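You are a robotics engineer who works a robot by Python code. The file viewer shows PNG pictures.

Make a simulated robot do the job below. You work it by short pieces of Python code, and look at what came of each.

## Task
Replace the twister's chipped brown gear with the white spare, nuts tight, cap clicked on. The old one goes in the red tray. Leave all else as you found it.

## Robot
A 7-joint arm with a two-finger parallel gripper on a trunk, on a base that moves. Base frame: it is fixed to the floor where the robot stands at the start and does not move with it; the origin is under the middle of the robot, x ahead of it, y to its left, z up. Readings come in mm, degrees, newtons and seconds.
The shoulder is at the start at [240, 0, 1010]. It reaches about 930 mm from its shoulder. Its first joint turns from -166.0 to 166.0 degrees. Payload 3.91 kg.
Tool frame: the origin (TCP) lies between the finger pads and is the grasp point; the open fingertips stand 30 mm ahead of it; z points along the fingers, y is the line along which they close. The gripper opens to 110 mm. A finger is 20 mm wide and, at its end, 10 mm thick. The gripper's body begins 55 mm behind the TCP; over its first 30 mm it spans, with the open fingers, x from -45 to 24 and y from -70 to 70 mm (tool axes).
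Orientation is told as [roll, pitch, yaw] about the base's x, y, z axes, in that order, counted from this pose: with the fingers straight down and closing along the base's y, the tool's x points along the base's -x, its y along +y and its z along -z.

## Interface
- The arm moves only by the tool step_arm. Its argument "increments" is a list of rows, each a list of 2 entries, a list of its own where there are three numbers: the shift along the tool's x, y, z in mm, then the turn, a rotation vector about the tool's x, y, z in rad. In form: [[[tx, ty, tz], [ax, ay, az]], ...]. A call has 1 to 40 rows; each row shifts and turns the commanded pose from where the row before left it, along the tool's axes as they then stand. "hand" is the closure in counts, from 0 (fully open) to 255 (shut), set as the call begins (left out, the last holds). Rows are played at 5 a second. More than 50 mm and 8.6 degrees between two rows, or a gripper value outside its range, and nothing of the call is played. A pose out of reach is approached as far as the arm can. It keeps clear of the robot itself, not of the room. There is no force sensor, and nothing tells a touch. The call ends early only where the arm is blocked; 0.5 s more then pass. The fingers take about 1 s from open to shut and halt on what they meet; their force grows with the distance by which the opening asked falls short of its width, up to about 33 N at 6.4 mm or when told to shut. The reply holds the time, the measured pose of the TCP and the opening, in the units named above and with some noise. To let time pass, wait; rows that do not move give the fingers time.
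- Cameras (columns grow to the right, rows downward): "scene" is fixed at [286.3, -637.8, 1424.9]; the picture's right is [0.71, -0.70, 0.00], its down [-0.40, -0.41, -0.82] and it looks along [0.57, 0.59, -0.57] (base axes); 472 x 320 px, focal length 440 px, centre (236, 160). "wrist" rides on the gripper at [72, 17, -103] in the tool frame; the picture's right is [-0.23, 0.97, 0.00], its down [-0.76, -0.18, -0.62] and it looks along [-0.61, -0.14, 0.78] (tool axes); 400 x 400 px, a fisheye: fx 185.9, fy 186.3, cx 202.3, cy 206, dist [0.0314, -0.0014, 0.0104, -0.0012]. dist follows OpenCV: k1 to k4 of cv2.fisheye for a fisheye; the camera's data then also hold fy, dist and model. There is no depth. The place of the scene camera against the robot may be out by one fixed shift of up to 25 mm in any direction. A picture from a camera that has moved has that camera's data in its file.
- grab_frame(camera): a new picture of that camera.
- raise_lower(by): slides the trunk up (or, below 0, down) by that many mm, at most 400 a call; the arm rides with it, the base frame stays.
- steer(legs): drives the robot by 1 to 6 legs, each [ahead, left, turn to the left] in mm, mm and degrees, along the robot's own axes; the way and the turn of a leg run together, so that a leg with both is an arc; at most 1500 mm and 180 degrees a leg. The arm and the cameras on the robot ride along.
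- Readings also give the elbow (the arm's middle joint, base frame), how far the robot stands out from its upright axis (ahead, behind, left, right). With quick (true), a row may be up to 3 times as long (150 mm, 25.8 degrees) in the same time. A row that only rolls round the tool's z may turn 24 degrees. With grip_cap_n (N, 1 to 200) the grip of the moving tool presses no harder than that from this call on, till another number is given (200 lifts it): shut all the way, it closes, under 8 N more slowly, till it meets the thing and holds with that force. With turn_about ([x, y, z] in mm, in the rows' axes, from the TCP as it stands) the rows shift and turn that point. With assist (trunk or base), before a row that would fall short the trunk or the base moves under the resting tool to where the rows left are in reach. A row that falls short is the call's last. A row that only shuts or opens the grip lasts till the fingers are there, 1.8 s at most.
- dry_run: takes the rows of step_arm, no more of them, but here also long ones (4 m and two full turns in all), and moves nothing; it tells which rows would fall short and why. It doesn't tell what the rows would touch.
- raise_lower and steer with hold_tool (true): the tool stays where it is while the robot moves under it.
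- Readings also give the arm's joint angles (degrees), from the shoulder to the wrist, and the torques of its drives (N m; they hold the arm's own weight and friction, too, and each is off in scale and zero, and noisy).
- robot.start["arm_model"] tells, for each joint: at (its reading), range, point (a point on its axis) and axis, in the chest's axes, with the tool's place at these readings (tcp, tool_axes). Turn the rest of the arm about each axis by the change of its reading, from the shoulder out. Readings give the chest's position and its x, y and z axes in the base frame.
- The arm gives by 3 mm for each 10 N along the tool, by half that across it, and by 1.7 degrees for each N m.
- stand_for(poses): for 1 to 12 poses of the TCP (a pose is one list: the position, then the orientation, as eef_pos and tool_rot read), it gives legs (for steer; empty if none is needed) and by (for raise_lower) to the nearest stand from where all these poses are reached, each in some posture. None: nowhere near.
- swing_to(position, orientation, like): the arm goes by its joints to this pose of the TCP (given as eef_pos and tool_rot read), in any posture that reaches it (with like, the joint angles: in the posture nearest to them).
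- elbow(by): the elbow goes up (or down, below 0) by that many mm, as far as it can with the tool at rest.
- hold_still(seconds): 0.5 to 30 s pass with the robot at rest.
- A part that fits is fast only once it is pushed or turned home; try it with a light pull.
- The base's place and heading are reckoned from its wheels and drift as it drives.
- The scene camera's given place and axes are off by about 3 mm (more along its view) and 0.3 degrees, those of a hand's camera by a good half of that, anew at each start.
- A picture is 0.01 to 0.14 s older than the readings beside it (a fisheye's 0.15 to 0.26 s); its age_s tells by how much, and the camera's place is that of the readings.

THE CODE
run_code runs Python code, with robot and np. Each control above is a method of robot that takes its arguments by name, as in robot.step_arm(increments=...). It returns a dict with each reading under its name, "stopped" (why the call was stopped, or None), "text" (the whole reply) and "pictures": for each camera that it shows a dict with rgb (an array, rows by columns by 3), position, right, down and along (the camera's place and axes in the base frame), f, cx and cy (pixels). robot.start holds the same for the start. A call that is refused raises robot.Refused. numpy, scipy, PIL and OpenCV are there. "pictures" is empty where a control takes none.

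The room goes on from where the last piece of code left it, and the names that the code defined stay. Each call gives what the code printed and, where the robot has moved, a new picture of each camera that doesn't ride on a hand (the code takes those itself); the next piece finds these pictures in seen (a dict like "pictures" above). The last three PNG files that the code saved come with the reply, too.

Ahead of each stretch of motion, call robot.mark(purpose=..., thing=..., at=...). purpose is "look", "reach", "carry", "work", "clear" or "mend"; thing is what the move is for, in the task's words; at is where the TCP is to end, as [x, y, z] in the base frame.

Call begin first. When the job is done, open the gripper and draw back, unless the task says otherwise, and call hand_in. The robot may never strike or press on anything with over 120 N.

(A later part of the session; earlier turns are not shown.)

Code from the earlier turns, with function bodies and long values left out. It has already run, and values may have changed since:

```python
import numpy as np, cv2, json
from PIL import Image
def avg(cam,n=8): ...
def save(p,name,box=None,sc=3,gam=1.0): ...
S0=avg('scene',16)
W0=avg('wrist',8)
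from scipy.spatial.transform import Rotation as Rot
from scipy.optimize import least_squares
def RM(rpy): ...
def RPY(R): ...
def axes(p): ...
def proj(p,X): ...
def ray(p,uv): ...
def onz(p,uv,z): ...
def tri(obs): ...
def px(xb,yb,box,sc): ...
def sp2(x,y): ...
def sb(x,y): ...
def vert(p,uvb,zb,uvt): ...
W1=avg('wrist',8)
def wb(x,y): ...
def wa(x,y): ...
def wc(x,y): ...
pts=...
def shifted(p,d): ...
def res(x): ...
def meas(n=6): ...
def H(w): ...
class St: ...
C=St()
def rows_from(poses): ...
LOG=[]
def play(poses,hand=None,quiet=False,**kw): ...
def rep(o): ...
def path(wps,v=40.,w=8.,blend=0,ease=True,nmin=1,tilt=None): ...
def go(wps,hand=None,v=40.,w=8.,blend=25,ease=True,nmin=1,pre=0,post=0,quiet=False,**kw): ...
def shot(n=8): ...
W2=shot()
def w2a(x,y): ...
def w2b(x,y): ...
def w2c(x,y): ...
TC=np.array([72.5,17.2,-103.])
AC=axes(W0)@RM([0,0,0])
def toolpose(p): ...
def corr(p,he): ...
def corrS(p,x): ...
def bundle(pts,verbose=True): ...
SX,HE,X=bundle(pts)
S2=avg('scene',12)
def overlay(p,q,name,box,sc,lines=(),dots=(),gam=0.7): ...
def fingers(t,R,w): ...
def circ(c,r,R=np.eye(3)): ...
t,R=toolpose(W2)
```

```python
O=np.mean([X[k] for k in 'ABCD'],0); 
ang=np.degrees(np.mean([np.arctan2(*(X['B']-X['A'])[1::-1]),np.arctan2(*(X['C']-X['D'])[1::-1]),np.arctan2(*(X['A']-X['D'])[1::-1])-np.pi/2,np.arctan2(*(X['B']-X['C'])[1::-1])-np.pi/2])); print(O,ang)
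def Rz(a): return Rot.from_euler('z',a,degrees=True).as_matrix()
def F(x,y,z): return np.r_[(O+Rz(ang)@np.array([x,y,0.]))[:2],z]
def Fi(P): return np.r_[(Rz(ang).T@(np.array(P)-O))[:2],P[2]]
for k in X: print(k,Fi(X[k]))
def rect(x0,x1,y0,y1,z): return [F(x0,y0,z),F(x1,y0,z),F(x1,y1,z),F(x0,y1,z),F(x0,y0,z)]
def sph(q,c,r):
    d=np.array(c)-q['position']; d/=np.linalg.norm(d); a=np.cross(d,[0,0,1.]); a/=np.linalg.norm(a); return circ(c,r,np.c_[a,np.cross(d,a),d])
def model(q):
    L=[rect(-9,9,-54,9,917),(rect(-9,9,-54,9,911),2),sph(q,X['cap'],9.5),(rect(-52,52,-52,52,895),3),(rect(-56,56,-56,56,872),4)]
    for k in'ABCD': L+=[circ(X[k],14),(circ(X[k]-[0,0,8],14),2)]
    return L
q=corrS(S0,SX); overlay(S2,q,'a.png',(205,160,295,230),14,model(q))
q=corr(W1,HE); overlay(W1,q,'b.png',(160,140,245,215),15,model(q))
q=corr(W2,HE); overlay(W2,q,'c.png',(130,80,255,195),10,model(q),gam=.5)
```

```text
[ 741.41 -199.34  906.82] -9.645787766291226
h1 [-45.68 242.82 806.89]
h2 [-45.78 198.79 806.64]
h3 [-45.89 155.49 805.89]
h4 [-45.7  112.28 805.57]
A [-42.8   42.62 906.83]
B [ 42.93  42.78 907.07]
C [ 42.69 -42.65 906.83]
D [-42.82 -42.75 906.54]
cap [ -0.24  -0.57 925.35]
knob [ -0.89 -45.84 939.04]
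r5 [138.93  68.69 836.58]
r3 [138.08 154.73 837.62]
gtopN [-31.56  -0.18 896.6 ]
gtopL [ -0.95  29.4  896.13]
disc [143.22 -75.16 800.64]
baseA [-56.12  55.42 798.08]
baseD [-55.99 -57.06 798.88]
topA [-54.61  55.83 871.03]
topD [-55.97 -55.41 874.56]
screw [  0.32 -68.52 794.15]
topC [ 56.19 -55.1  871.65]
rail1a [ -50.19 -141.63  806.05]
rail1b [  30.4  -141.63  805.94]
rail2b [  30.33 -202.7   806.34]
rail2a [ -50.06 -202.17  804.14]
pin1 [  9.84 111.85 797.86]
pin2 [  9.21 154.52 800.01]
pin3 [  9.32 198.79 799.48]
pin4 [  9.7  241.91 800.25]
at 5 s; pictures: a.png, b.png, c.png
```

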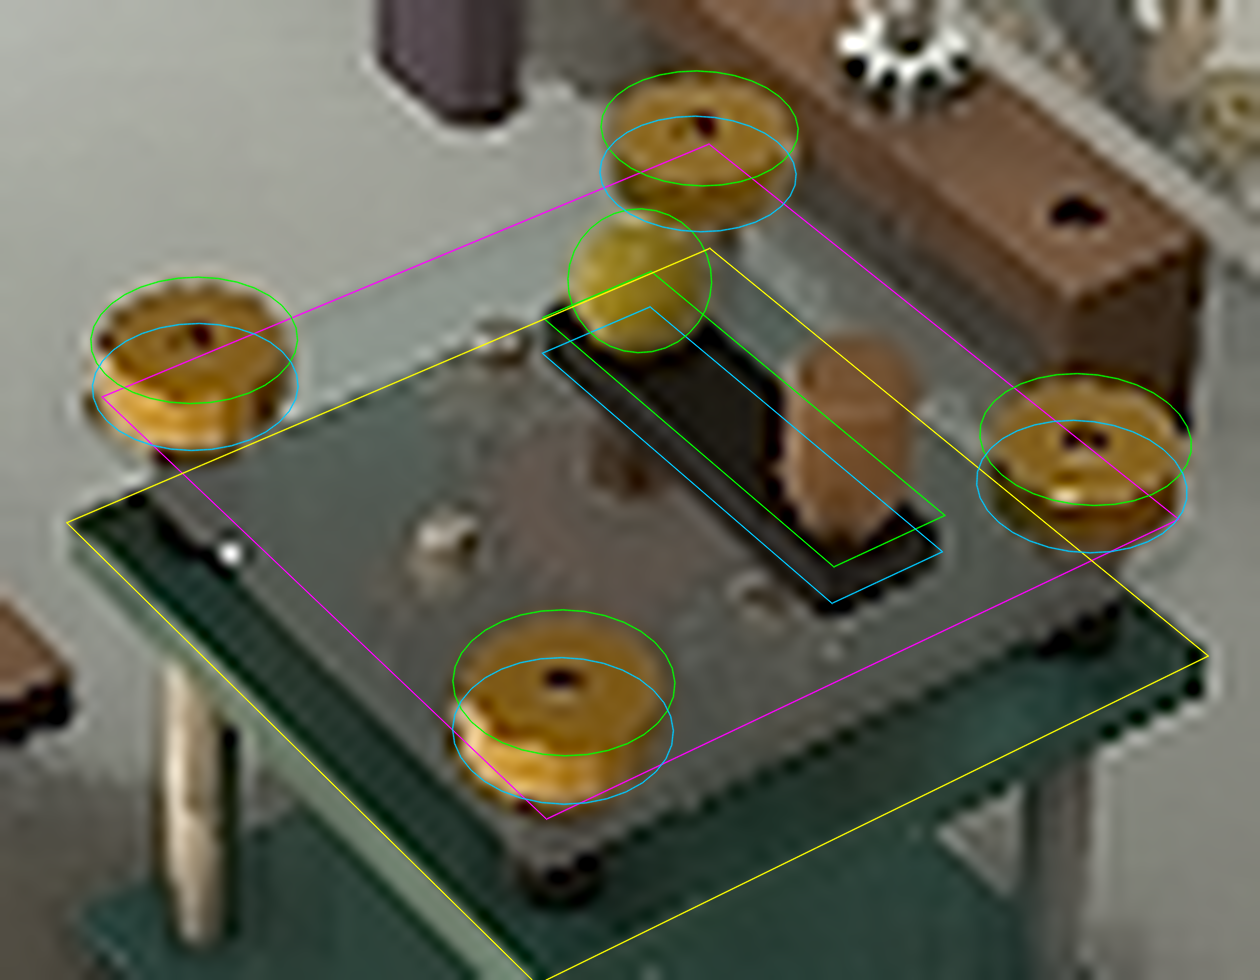

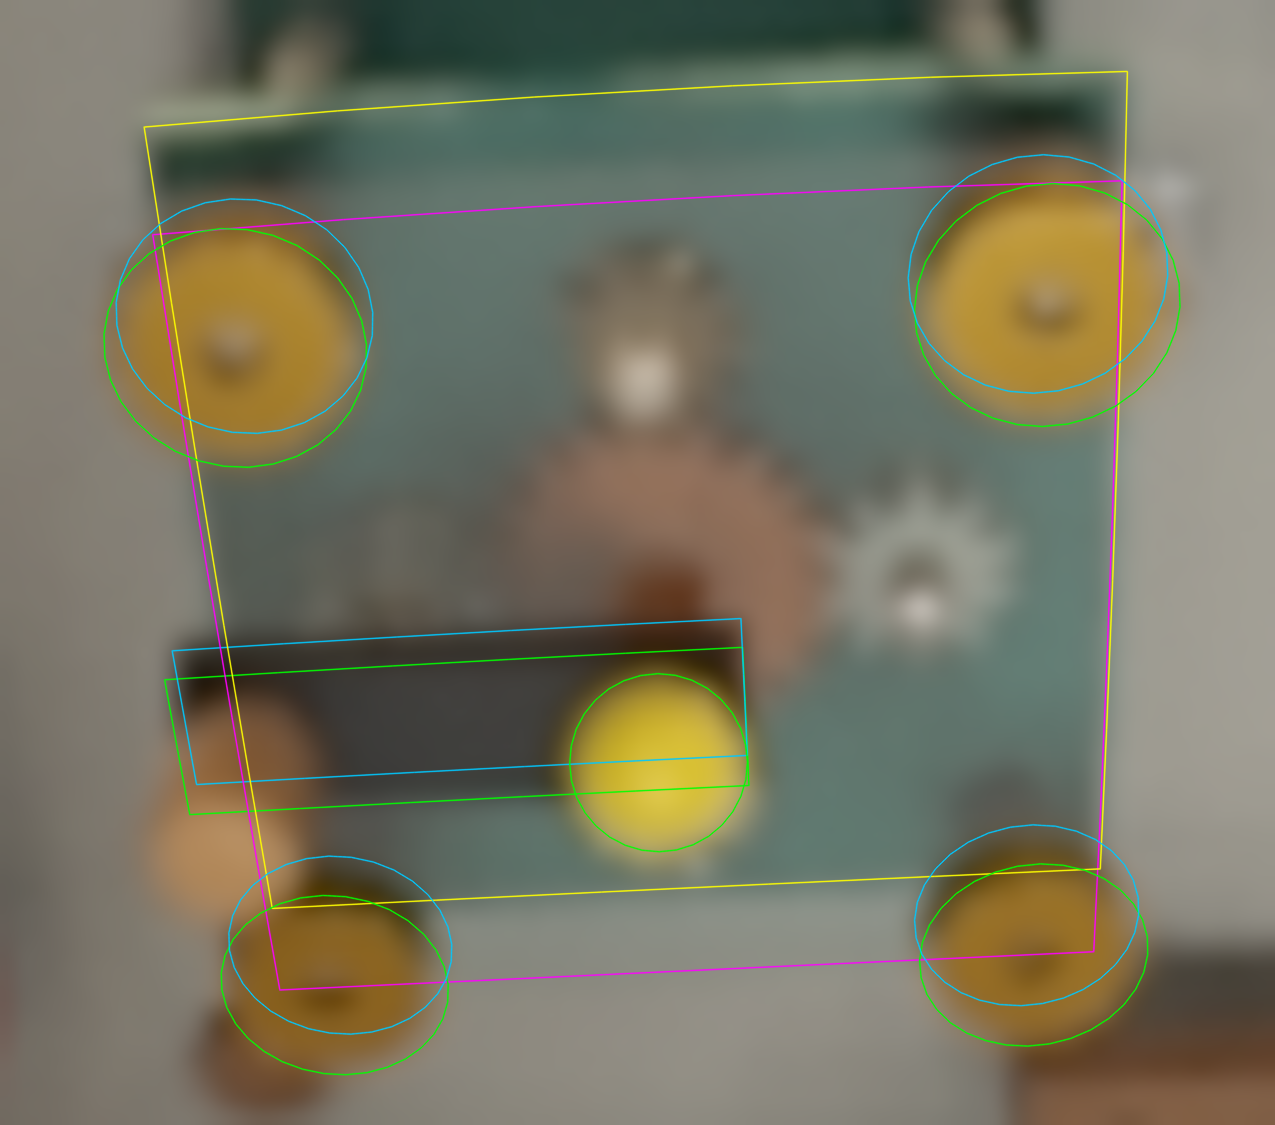

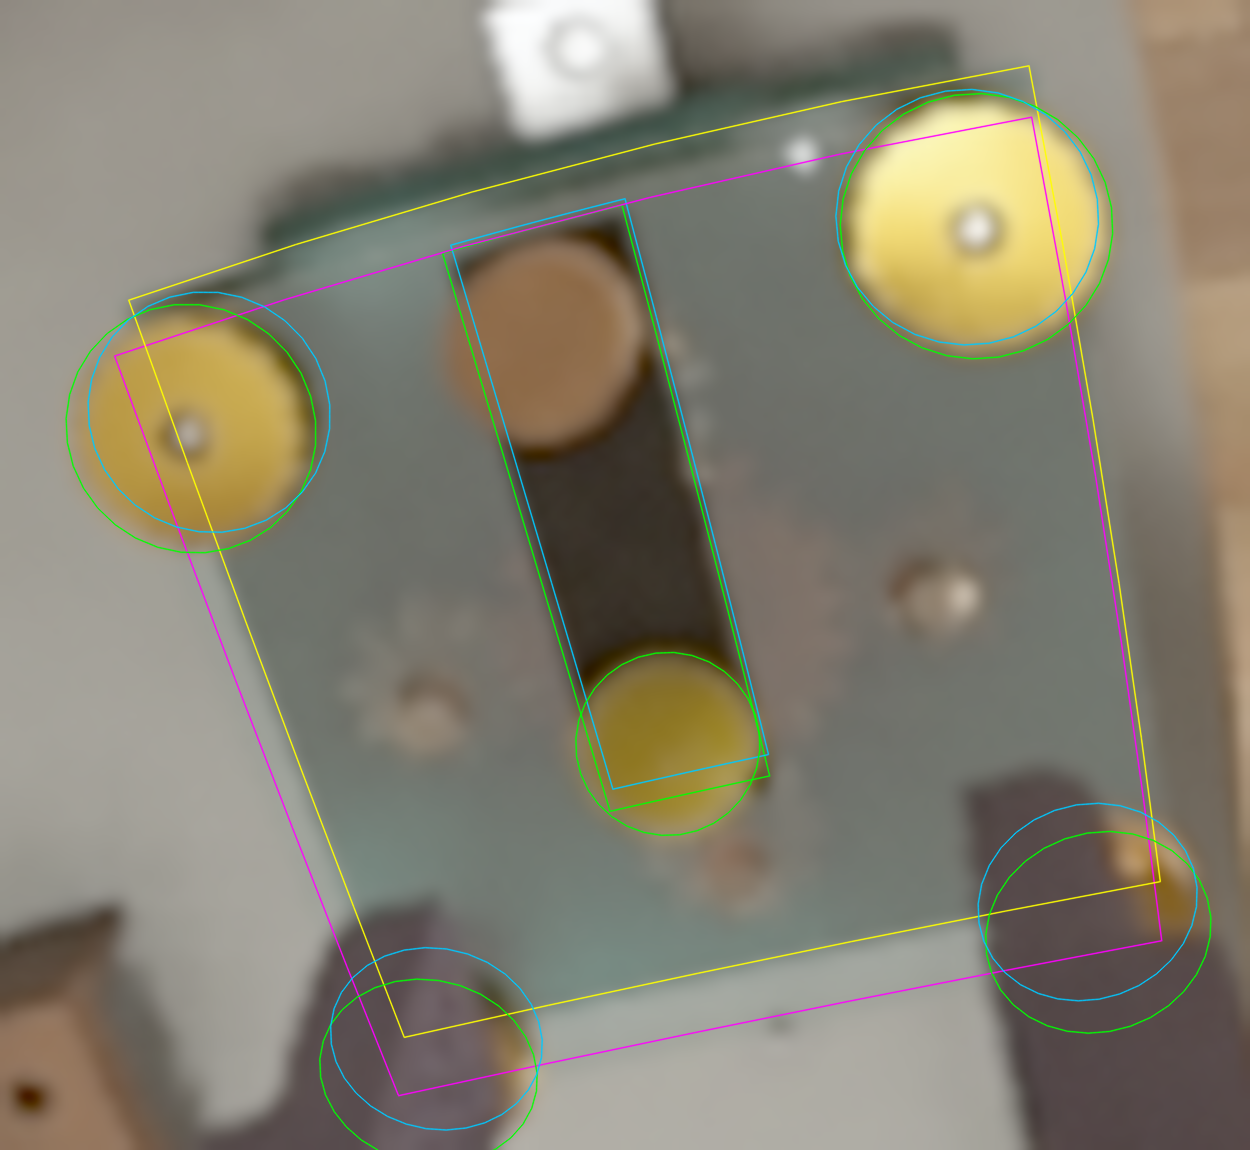

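```python
def shot(n=6):
    p=avg('wrist',n); p['cp']=C.p.copy(); p['cR']=C.R.copy(); t,R=toolpose(p); p['t']=t; p['R']=R
    o=LOG[-1][2]; p['read']=np.array(o['eef_pos']); p['rread']=np.array(o['tool_rot']); p['grip']=o['grip_width']
    print('cam-derived tcp',t,'rpy',RPY(R),'minus cmd',t-C.p,'cam-in-tool from reading',RM(p['rread']).T@(p['position']-p['read']))
    SH.append(p); return p
SH=[]
robot.mark(purpose='reach',thing='yellow cap',at=[741,-200,951])
o=go([(742,-198.3,985,80.4),(742,-198.3,951.3,80.4)],hand=H(32),v=25,blend=10)
W3=shot(); q=corr(W3,HE)
overlay(W3,q,'a.png',(100,70,310,250),7,model(q)+fingers(W3['t'],W3['R'],o['grip_width']),gam=.5)
save(W3,'b.png',(100,70,310,250),7,.6)
S3=avg('scene',8); save(S3,'c.png',(205,140,295,230),12,.7)
```

```text
t 6.0 pos [741.5, -199.9, 951.3] rot [0.1, 0.1, 80.6] err [-0.5 -1.6  0. ] [-0.08  0.12  0.2 ] grip 32.2 
   q [-58.7, 108.4, 77.8, 118.0, 68.0, 91.7, 37.9] tq [0.38, 13.75, -6.91, -3.17, 0.09, -0.14, -0.07] chest z 1010.7
cam-derived tcp [ 741.58 -198.17  950.12] rpy [-0.02 -0.01 80.41] minus cmd [-0.42  0.13 -1.18] cam-in-tool from reading [  70.92   17.86 -101.65]
at 6 s; pictures: scene, a.png, b.png, c.png
```

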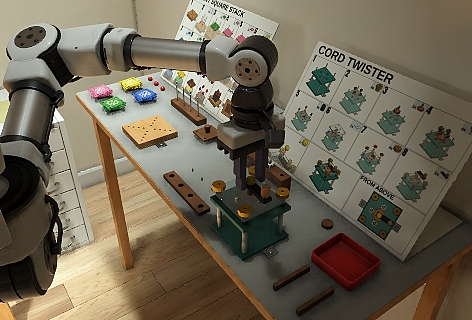

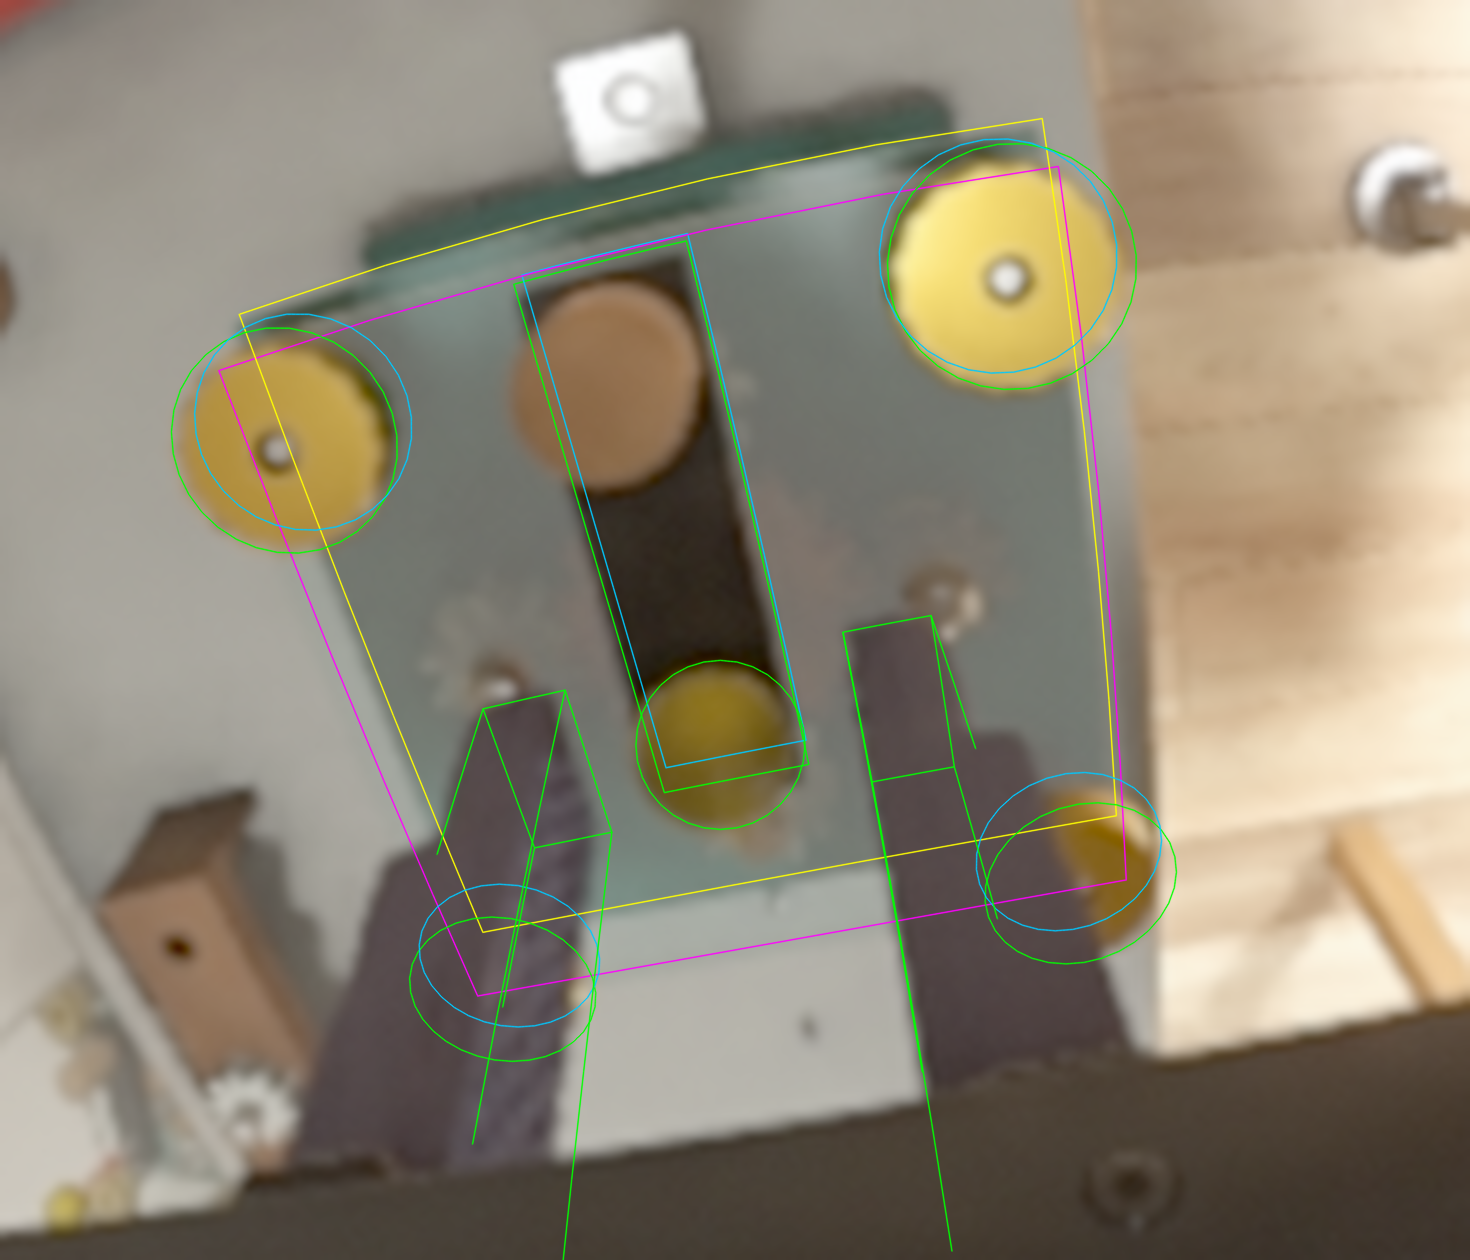

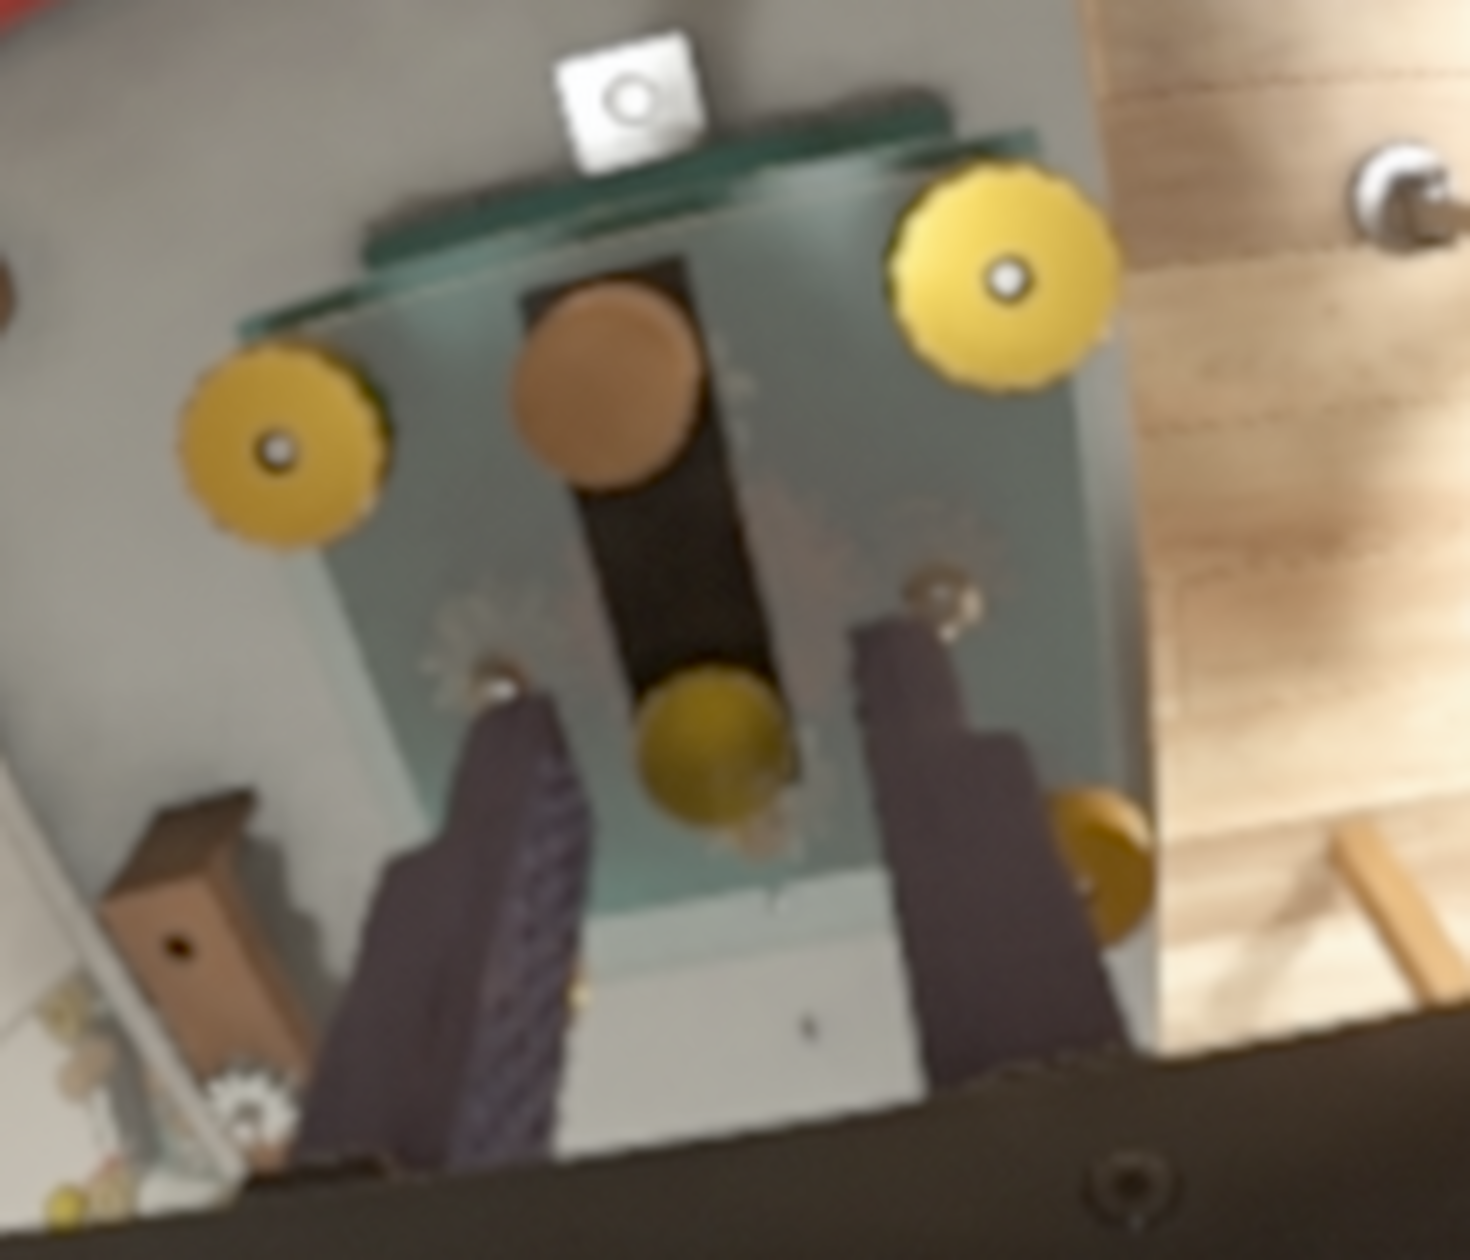

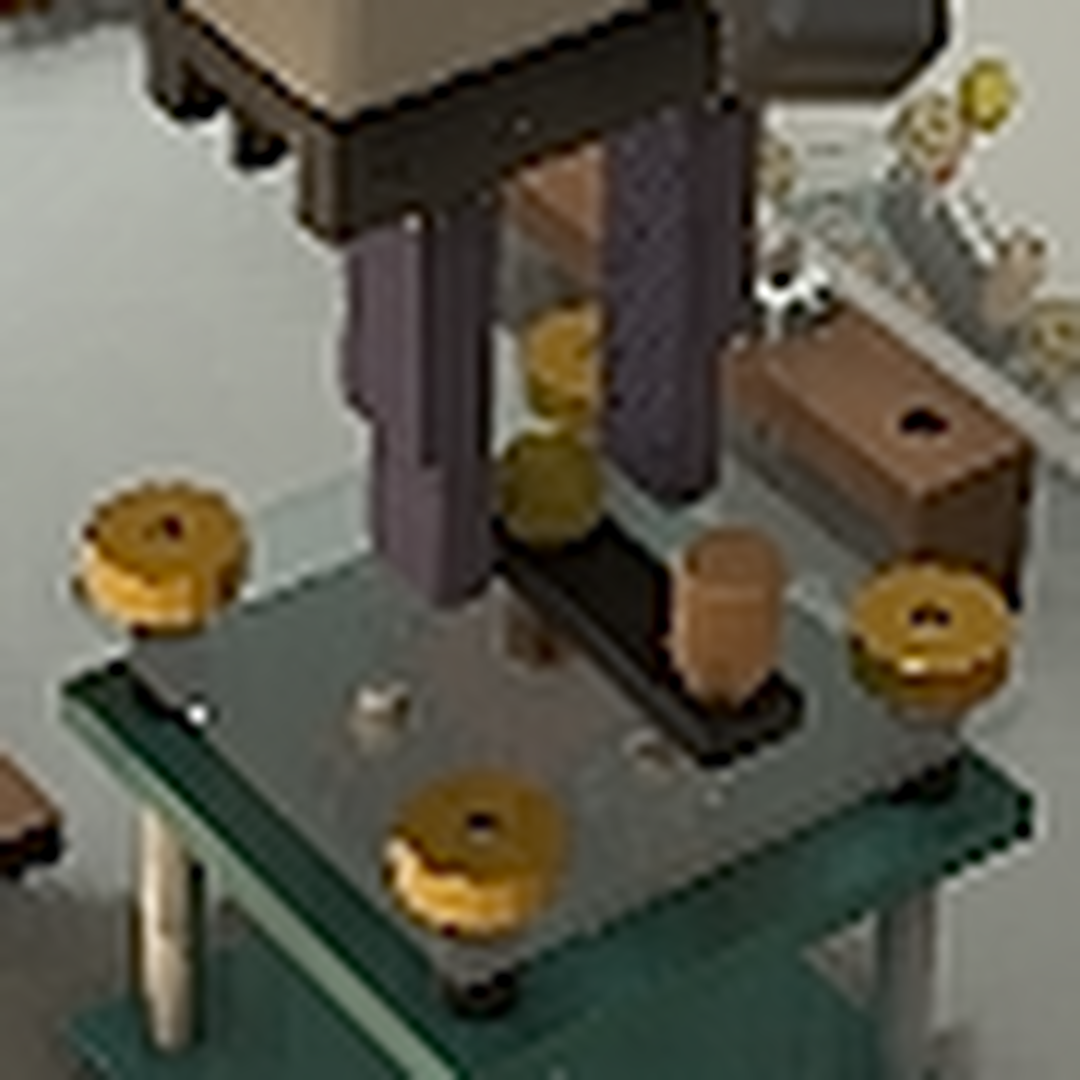

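```python
def w3(x,y): return px(x,y,(100,70),7)
for k,uv in dict(C=(279,449),D=(1007,278),cap=(713,746),knob=(604,386),r5=(178,946),screw=(632,99),pin2=(809,1028),baseD=(950,92),topD=(1040,127),topC=(238,326)).items(): pts[k].append((W3,w3(*uv)))
for k in['baseD','topD','rail1b','rail2b']: pts[k]=[o_ for o_ in pts[k] if not(o_[0] is W2 and k in('baseD',)) and not (o_[0] is W1 and k in('topD','rail1b','rail2b'))]
for Wx,rd,rr,cp,cy in[(W0,[554.6,-11.5,1069.3],[0,0,0],None,0),(W1,[651.2,-179.4,1069.2],[0,0,-.1],[651.2,-179.4,1069.2],-.1),(W2,[735.9,-198.7,1001.8],[0,.1,80],[736,-197,1002],80)]:
    Wx['read']=np.array(rd);Wx['rread']=np.array(rr);Wx['cp']=None if cp is None else np.array(cp);Wx['cR']=RM([0,0,cy]);Wx['t'],Wx['R']=toolpose(Wx)
from scipy.sparse import lil_matrix
def camfrom(p,t,R,he):
    q={k:p[k] for k in('f','fy','cx','cy','dist','model')}; q['position']=t+R@(TC+he[:3])
    A=AC@Rot.from_rotvec(he[3:6]).as_matrix().T@R.T; q['right'],q['down'],q['along']=A; return q
def rv(A,B): return Rot.from_matrix(A@B.T).as_rotvec()
def bundle2(pts,verbose=True,extra=None,show=None):
    names=list(pts); views=[]
    for n in names:
        for p,uv in pts[n]:
            if p.get('model')=='fisheye' and not any(p is v for v in views): views.append(p)
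    vi={id(v):i for i,v in enumerate(views)}; nv=len(views); G=30; P0=G+6*nv
    obs={}
    for i,n in enumerate(names):
        for p,uv in pts[n]: obs.setdefault(vi.get(id(p),-1),[]).append((i,uv))
    obs={k:(np.array([a for a,b in v]),np.array([b for a,b in v])) for k,v in obs.items()}
    def pose(x,i):
        v=views[i]; d=x[G+6*i:G+6*i+6]; return v['t']+d[:3],Rot.from_rotvec(d[3:]/300).as_matrix()@v['R']
    def res(x,det=False):
        sx=np.r_[x[:3],x[3:6]/300]; he=np.r_[x[6:9],x[9:12]/300]; off=x[15:18]; offr=x[18:21]/300; nb=x[21:24]; nr=x[24:27]/300
        XX=x[P0:].reshape(-1,3)
        out=[x[:3]/20,sx[3:]/.004,he[:3]/1.2,he[3:]/.0025,x[12:14]/4,[x[14]/300/.003],off/1,offr/.002,nb/.35,nr/.0015,x[27:30]]
        D={}
        for i,v in enumerate(views):
            t,R=pose(x,i)
            out+=[(t+R@nb-v['t'])/.6,(rv(R,v['R'])+R@nr)/.0015,(t-v['read'])/.6,rv(R,RM(v['rread']))/.0015]
            if v['cp'] is not None and not v.get('loaded'): out+=[(t-v['cp']-off)/.4,(rv(R,v['cR'])-offr)/.0015]
            q=camfrom(v,t,R,he)
            if v is W0: q=corrS(q,np.r_[x[12:14],0,0,0,x[14]/300])
            e=proj(q,XX[obs[i][0]])-obs[i][1]; out.append(e.ravel()/.3); D[i]=(q,t,R,e)
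        if -1 in obs:
            e=proj(corrS(S0,sx),XX[obs[-1][0]])-obs[-1][1]; out.append(e.ravel()/.35); D[-1]=e
        if extra: out.append(extra(dict(zip(names,XX)),he))
        if det: return sx,he,off,offr,D
        return np.concatenate(out)
    x0=np.r_[np.zeros(P0),np.concatenate([X[n] if n in X else tri(pts[n])[0] for n in names])]; x0[:3]=SX[:3]
    o=least_squares(res,x0,loss='soft_l1',f_scale=1.5,max_nfev=40)
    sd=np.sqrt(np.diag(np.linalg.pinv(o.jac.T@o.jac)))
    sx,he,off,offr,D=res(o.x,True); XX={n:o.x[P0+3*i:P0+3*i+3] for i,n in enumerate(names)}
    for i,v in enumerate(views): v['q'],v['bt'],v['bR']=D[i][:3]
    if verbose:
        print('scene',sx[:3],np.degrees(sx[3:]),'he',he[:3],np.degrees(he[3:]),'sd',sd[6:9],'off',off,np.degrees(offr),'rms',np.std(o.fun))
        for i,v in enumerate(views):
            bad=[(names[j],np.round(e,1)) for j,e in zip(obs[i][0],D[i][3]) if np.abs(e).max()>.6]
            print('view',i,v['bt'],RPY(v['bR']),'-cmd',None if v['cp'] is None else v['bt']-v['cp'],bad)
        for i,n in enumerate(names):
            if show is None or n in show: print(n,XX[n],sd[P0+3*i:P0+3*i+3])
    return sx,he,XX,off
SX,HE,X,OFF=bundle2(pts)
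for v in(W1,W2,W3): print(v['bR'].T@(X['cap']-v['bt']))
```

```text
scene [-16.99  -0.84 -10.22] [ 0.11 -0.34 -0.07] he [-1.64 -0.55 -0.03] [ 0.17 -0.07 -0.01] sd [1.  0.6 1.2] off [-0.37 -0.74 -0.11] [-0.05  0.03  0.03] rms 0.556985700134462
view 0 [ 554.47  -11.54 1069.13] [0.   0.01 0.02] -cmd None []
view 1 [ 650.9  -180.13 1069.34] [-0.06  0.   -0.05] -cmd [-0.3  -0.73  0.14] [('baseD', array([-0.7, -0.4]))]
view 2 [ 735.6  -198.43 1001.78] [ 0.05  0.07 79.94] -cmd [-0.4  -1.43 -0.22] [('r5', array([-0.3, -0.7]))]
view 3 [ 741.55 -198.64  951.05] [ 0.03  0.06 80.52] -cmd [-0.45 -0.34 -0.25] []
h1 [737.48  46.91 809.15] [1.23 1.69 2.99]
h2 [730.17   3.69 808.83] [1.12 1.38 2.91]
h3 [722.76 -38.77 808.24] [0.98 1.12 2.83]
h4 [715.77 -81.16 808.02] [0.92 0.91 2.79]
A [ 706.83 -149.87  908.74] [0.78 0.62 2.18]
B [ 790.94 -163.79  908.68] [1.28 0.74 2.3 ]
C [ 776.61 -247.25  908.59] [0.88 0.83 2.24]
D [ 693.   -233.06  908.3 ] [0.55 0.74 1.98]
cap [ 741.66 -199.12  926.7 ] [0.56 0.62 1.92]
knob [ 733.42 -243.49  940.31] [0.58 0.79 1.97]
r5 [ 889.63 -154.29  838.58] [2.02 1.09 2.92]
r3 [902.74 -69.93 839.61] [2.58 1.52 3.2 ]
gtopN [ 711.   -193.49  898.42] [0.55 0.63 2.12]
gtopL [ 745.9  -169.6   897.73] [0.65 0.64 2.17]
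disc [ 869.9  -295.68  802.86] [1.7  1.22 3.04]
baseA [ 696.06 -135.12  800.78] [0.81 0.75 2.81]
baseD [ 677.01 -245.34  802.32] [0.72 0.96 2.62]
topA [ 697.58 -134.97  873.16] [0.86 0.75 2.49]
topD [ 678.17 -243.75  877.35] [0.63 0.82 2.19]
screw [ 730.86 -265.42  796.6 ] [0.66 0.96 2.77]
topC [ 787.96 -261.56  873.38] [0.95 0.94 2.43]
rail1a [ 669.44 -328.72  808.37] [0.77 1.32 2.67]
rail1b [ 748.65 -341.82  807.82] [0.84 1.44 2.71]
rail2b [ 738.4  -401.64  808.4 ] [0.89 1.85 2.67]
rail2a [ 659.35 -388.    806.79] [0.96 1.7  2.91]
pin1 [770.14 -90.71 800.45] [0.85 0.89 2.78]
pin2 [777.26 -48.6  802.69] [0.86 1.2  2.64]
pin3 [784.16  -5.28 801.82] [1.   1.39 2.72]
pin4 [791.72  36.81 802.38] [1.48 1.65 3.05]
[-90.78 -18.76 142.66]
[-0.48 -6.16 75.07]
[ 0.43 -0.2  24.35]
at 6 s; pictures: none, as the robot has not moved
```

```python
def grip(hand,rows=1,**kw): return play([(C.p.copy(),C.R.copy())]*rows,hand,**kw)
robot.mark(purpose='work',thing='yellow cap',at=[742,-198,981])
o=grip(255)
CAP0=shot(); CAP0['loaded']=True; capP=C.p.copy()
o=go([(742,-198.3,981,80.4)],v=6)
CAP1=shot()
def side(ps,name,box,sc,gam=.6):
    ims=[cv2.resize((255*(np.clip(p['rgb'],0,255)/255)**gam).astype(np.float32)[box[1]:box[3],box[0]:box[2]],None,fx=sc,fy=sc,interpolation=cv2.INTER_LANCZOS4) for p in ps]
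    Image.fromarray(np.clip(np.concatenate(ims,1),0,255).astype(np.uint8)).save(name)
side([CAP0,CAP1],'a.png',(160,100,245,210),9)
S4=avg('scene',8); save(S4,'c.png',(215,140,285,215),15,.6)
```

```text
t 6.8 pos [741.6, -199.9, 951.4] rot [0.1, 0.1, 80.6] err [-0.4 -1.6  0.1] [-0.08  0.12  0.2 ] grip 17.3 
   q [-58.7, 108.4, 77.8, 117.9, 68.0, 91.7, 37.9] tq [0.09, 14.11, -6.9, -2.53, 0.02, -0.05, -0.06] chest z 1010.7
cam-derived tcp [ 741.58 -198.2   950.3 ] rpy [-0.03  0.01 80.42] minus cmd [-0.42  0.1  -1.  ] cam-in-tool from reading [  70.93   17.96 -101.75]
t 8.5 pos [742.4, -199.9, 981.8] rot [0.1, 0.1, 80.6] err [ 0.4 -1.6  0.8] [-0.08  0.12  0.2 ] grip 17.3 
   q [-58.6, 110.3, 74.5, 115.5, 64.9, 94.4, 38.7] tq [0.29, 14.53, -6.86, -3.29, 0.0, -0.05, -0.03] chest z 1010.7
cam-derived tcp [ 742.13 -199.07  982.17] rpy [ 0.02 -0.06 80.41] minus cmd [ 0.13 -0.77  1.17] cam-in-tool from reading [  71.95   18.   -103.14]
at 9 s; pictures: scene, a.png, c.png
```

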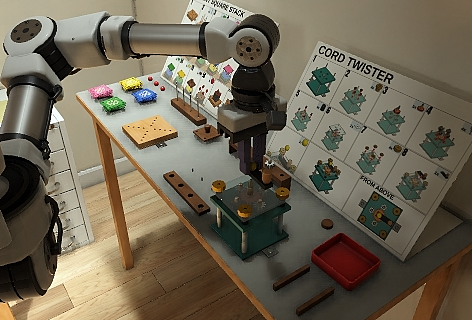

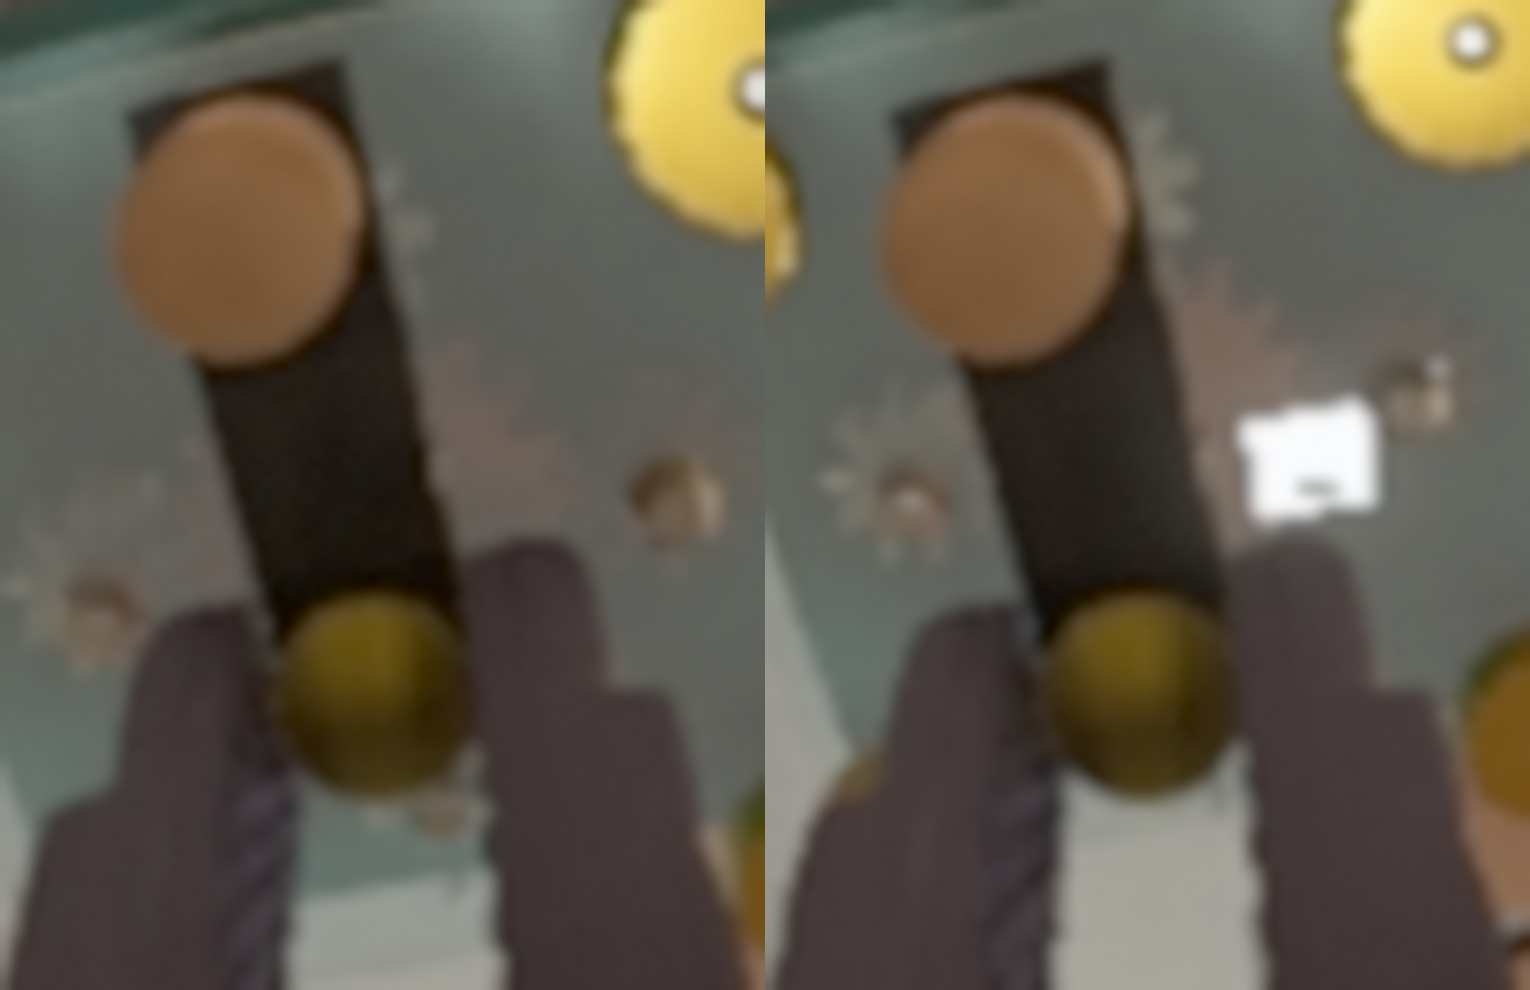

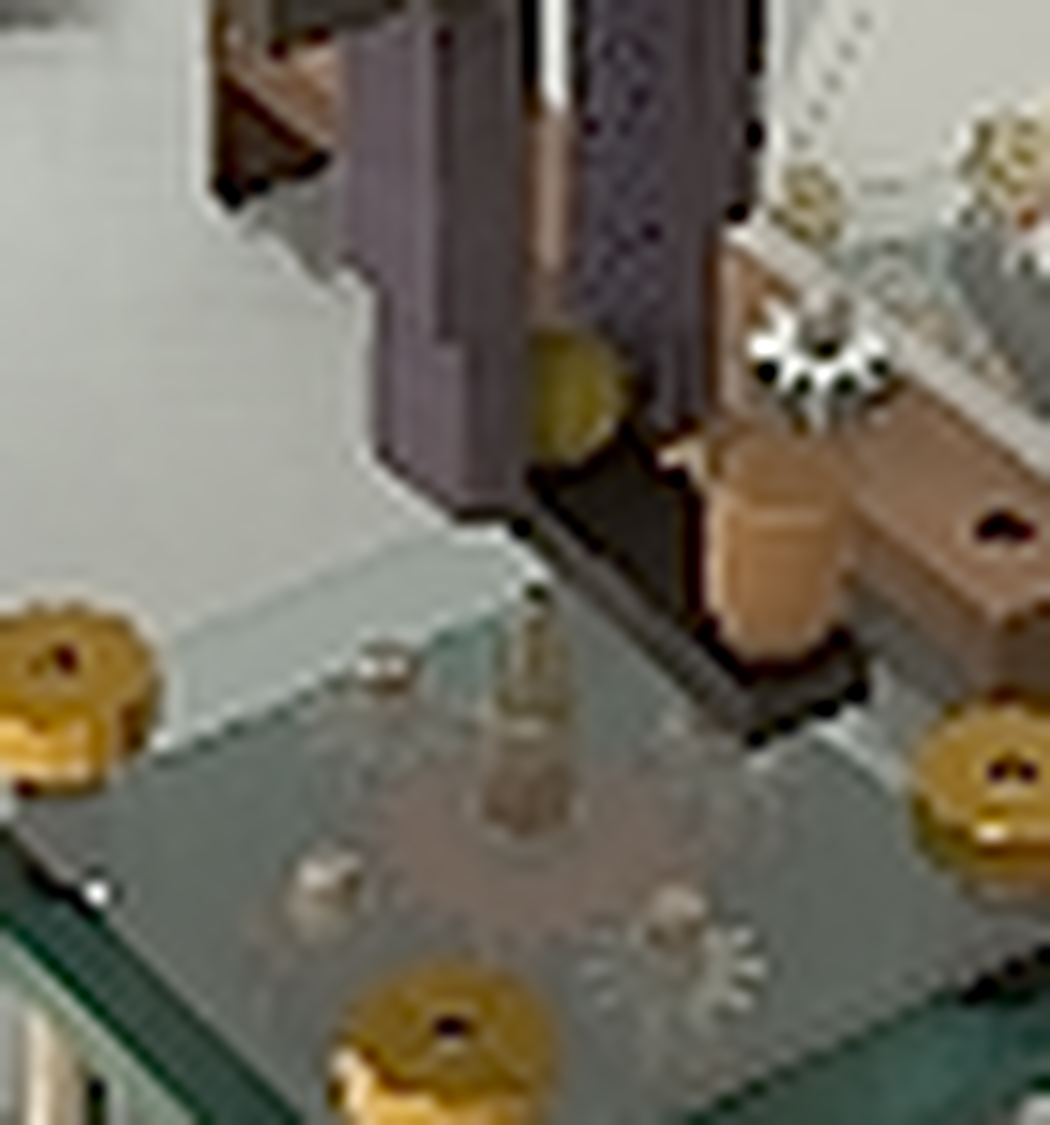

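```python
O=np.mean([X[k] for k in 'ABCD'],0)
qS=corrS(S0,SX); TZ=795.
t=C.p+OFF; R=C.R
dz=30
L=fingers(t,R,17.3)+[(rect(-8.5,8.5,-53,9,918.4+dz),1),(rect(-8.5,8.5,-53,9,912+dz),2),(sph(qS,X['cap']+[0,0,dz],9.5),4)]
overlay(S4,qS,'a.png',(232,155,282,200),22,L,gam=.55)
def topview(p,q,z,xr,yr,sc=2,gam=.7):
    xs=np.arange(xr[1],xr[0],-1/sc); ys=np.arange(yr[1],yr[0],-1/sc); YY,XX=np.meshgrid(ys,xs)
    P=np.c_[XX.ravel(),YY.ravel(),0*XX.ravel()]@Rz(ang).T+np.r_[O[:2],z]
    uv=proj(q,P).astype(np.float32)-.5
    im=cv2.remap(np.asarray(p['rgb'],np.float32),uv[:,0].reshape(XX.shape),uv[:,1].reshape(XX.shape),cv2.INTER_CUBIC)
    return np.ascontiguousarray(np.clip(255*(np.clip(im,0,255)/255)**gam,0,255).astype(np.uint8))
im=topview(S0,qS,TZ,(-120,260),(-400,440),1.8)
for x in range(-100,260,50):
    cv2.line(im,(0,int((260-x)*1.8)),(im.shape[1],int((260-x)*1.8)),(0,255,0),1); cv2.putText(im,str(x),(2,int((260-x)*1.8)-2),0,.5,(255,0,0))
for y in range(-400,440,50):
    cv2.line(im,(int((440-y)*1.8),0),(int((440-y)*1.8),im.shape[0]),(0,255,0),1); cv2.putText(im,str(y),(int((440-y)*1.8)+2,12),0,.5,(255,0,0))
Image.fromarray(im).save('b.png')
print(Fi(onz(qS,px(862,1360,(260,35),6),TZ)),Fi(onz(qS,px(25,700,(260,35),6),TZ)))
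d=ray(qS,px(352,38,(260,35),6)); yb=Fi(onz(qS,px(25,700,(260,35),6),TZ))[1]
for s_ in range(850,1100,25): print(Fi(qS['position']+d*s_))
```

```text
[ 190.71 -227.18  795.  ] [205.74 214.75 795.  ]
[ 184.38   46.51 1137.19]
[ 201.33   62.97 1129.03]
[ 218.29   79.43 1120.87]
[ 235.24   95.89 1112.71]
[ 252.2   112.35 1104.55]
[ 269.15  128.81 1096.38]
[ 286.11  145.27 1088.22]
[ 303.06  161.73 1080.06]
[ 320.02  178.19 1071.9 ]
[ 336.98  194.65 1063.74]
at 9 s; pictures: a.png, b.png
```

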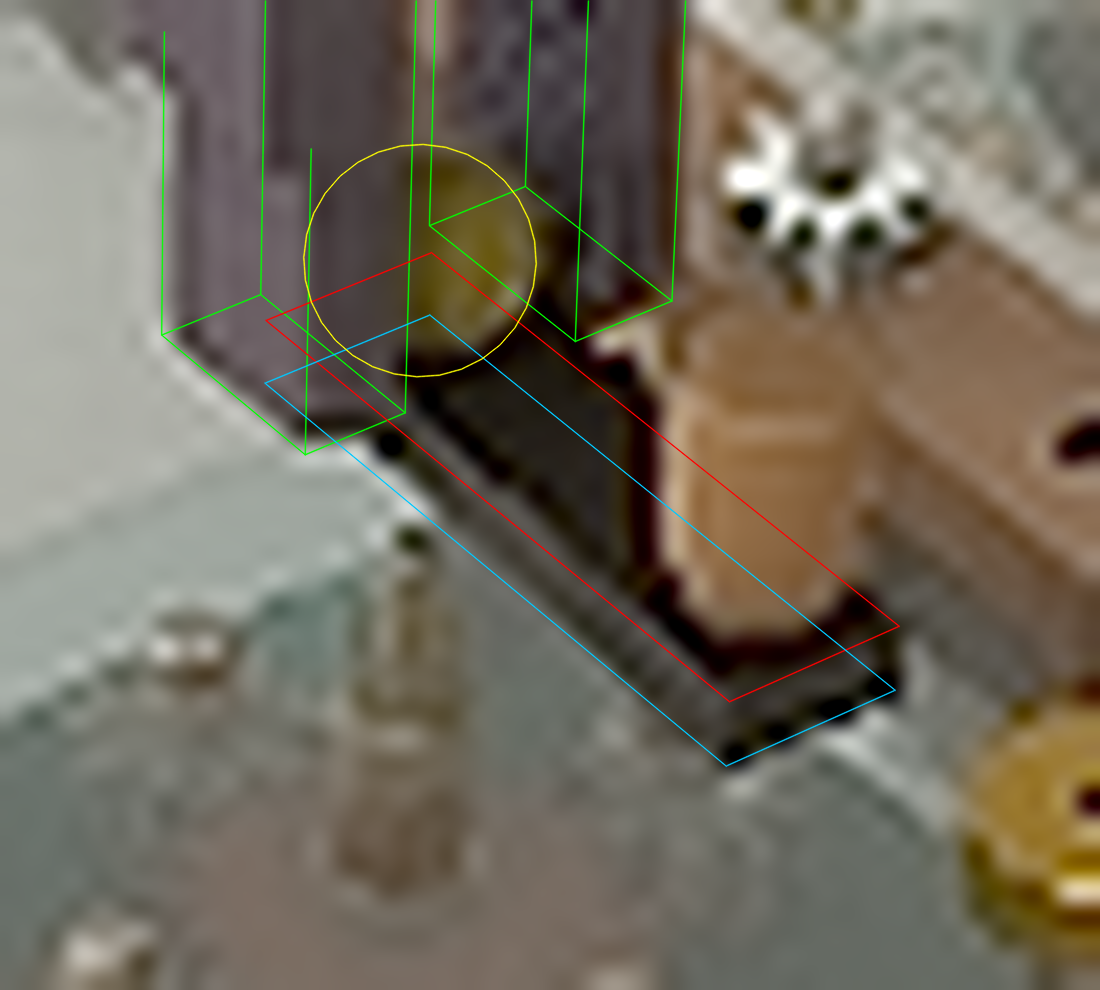

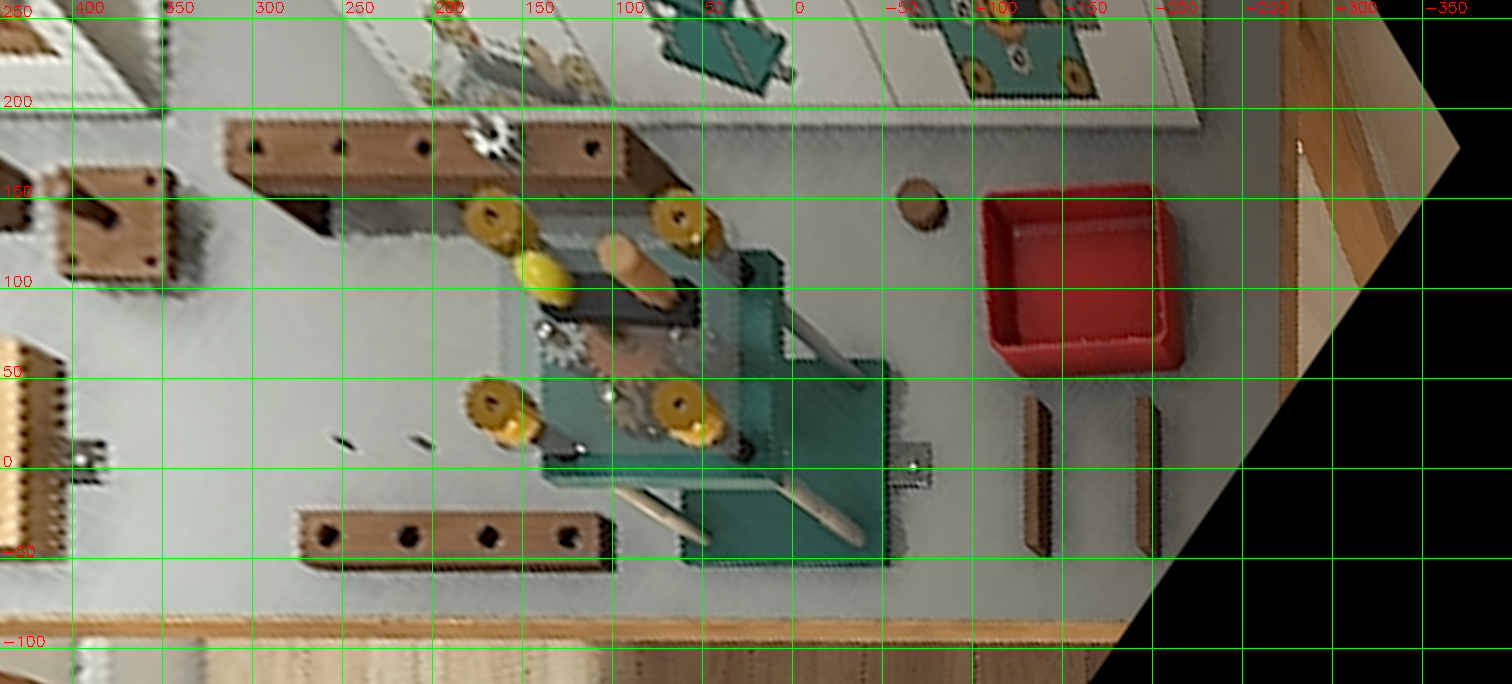

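```python
def Fc(x,y,z,yaw): 
    P=F(x,y,z)-OFF; return (P[0],P[1],P[2],yaw)
wp=[Fc(148,5,975,80.4),Fc(148,5,848,80.4)]
print(robot.dry_run(increments=rows_from([(q[:3],RM([0,0,q[3]])) for q in path(wp,v=28,blend=35)]))['text'])
robot.mark(purpose='carry',thing='crank and cap',at=list(F(148,5,834)))
o=go(wp,v=28,blend=35)
W5=shot()
save(W5,'a.png',None,3.5,.6)
S5=avg('scene',8); save(S5,'c.png',(250,130,350,240),10,.6)
```

```text
every row is in reach
t 11.2 pos [887.8, -219.4, 847.5] rot [0.1, 0.1, 80.6] err [-1.15 -1.78 -0.61] [-0.08  0.12  0.2 ] grip 17.3 
   q [-40.3, 99.5, 93.3, 90.7, 80.5, 86.7, 49.6] tq [0.0, 19.95, -8.44, -0.7, 0.0, -0.07, -0.06] chest z 1010.7
cam-derived tcp [ 888.44 -220.52  848.55] rpy [ 0.1   0.1  80.41] minus cmd [-0.52 -2.9   0.44] cam-in-tool from reading [  73.45   16.64 -104.04]
at 11 s; pictures: scene, a.png, c.png
```

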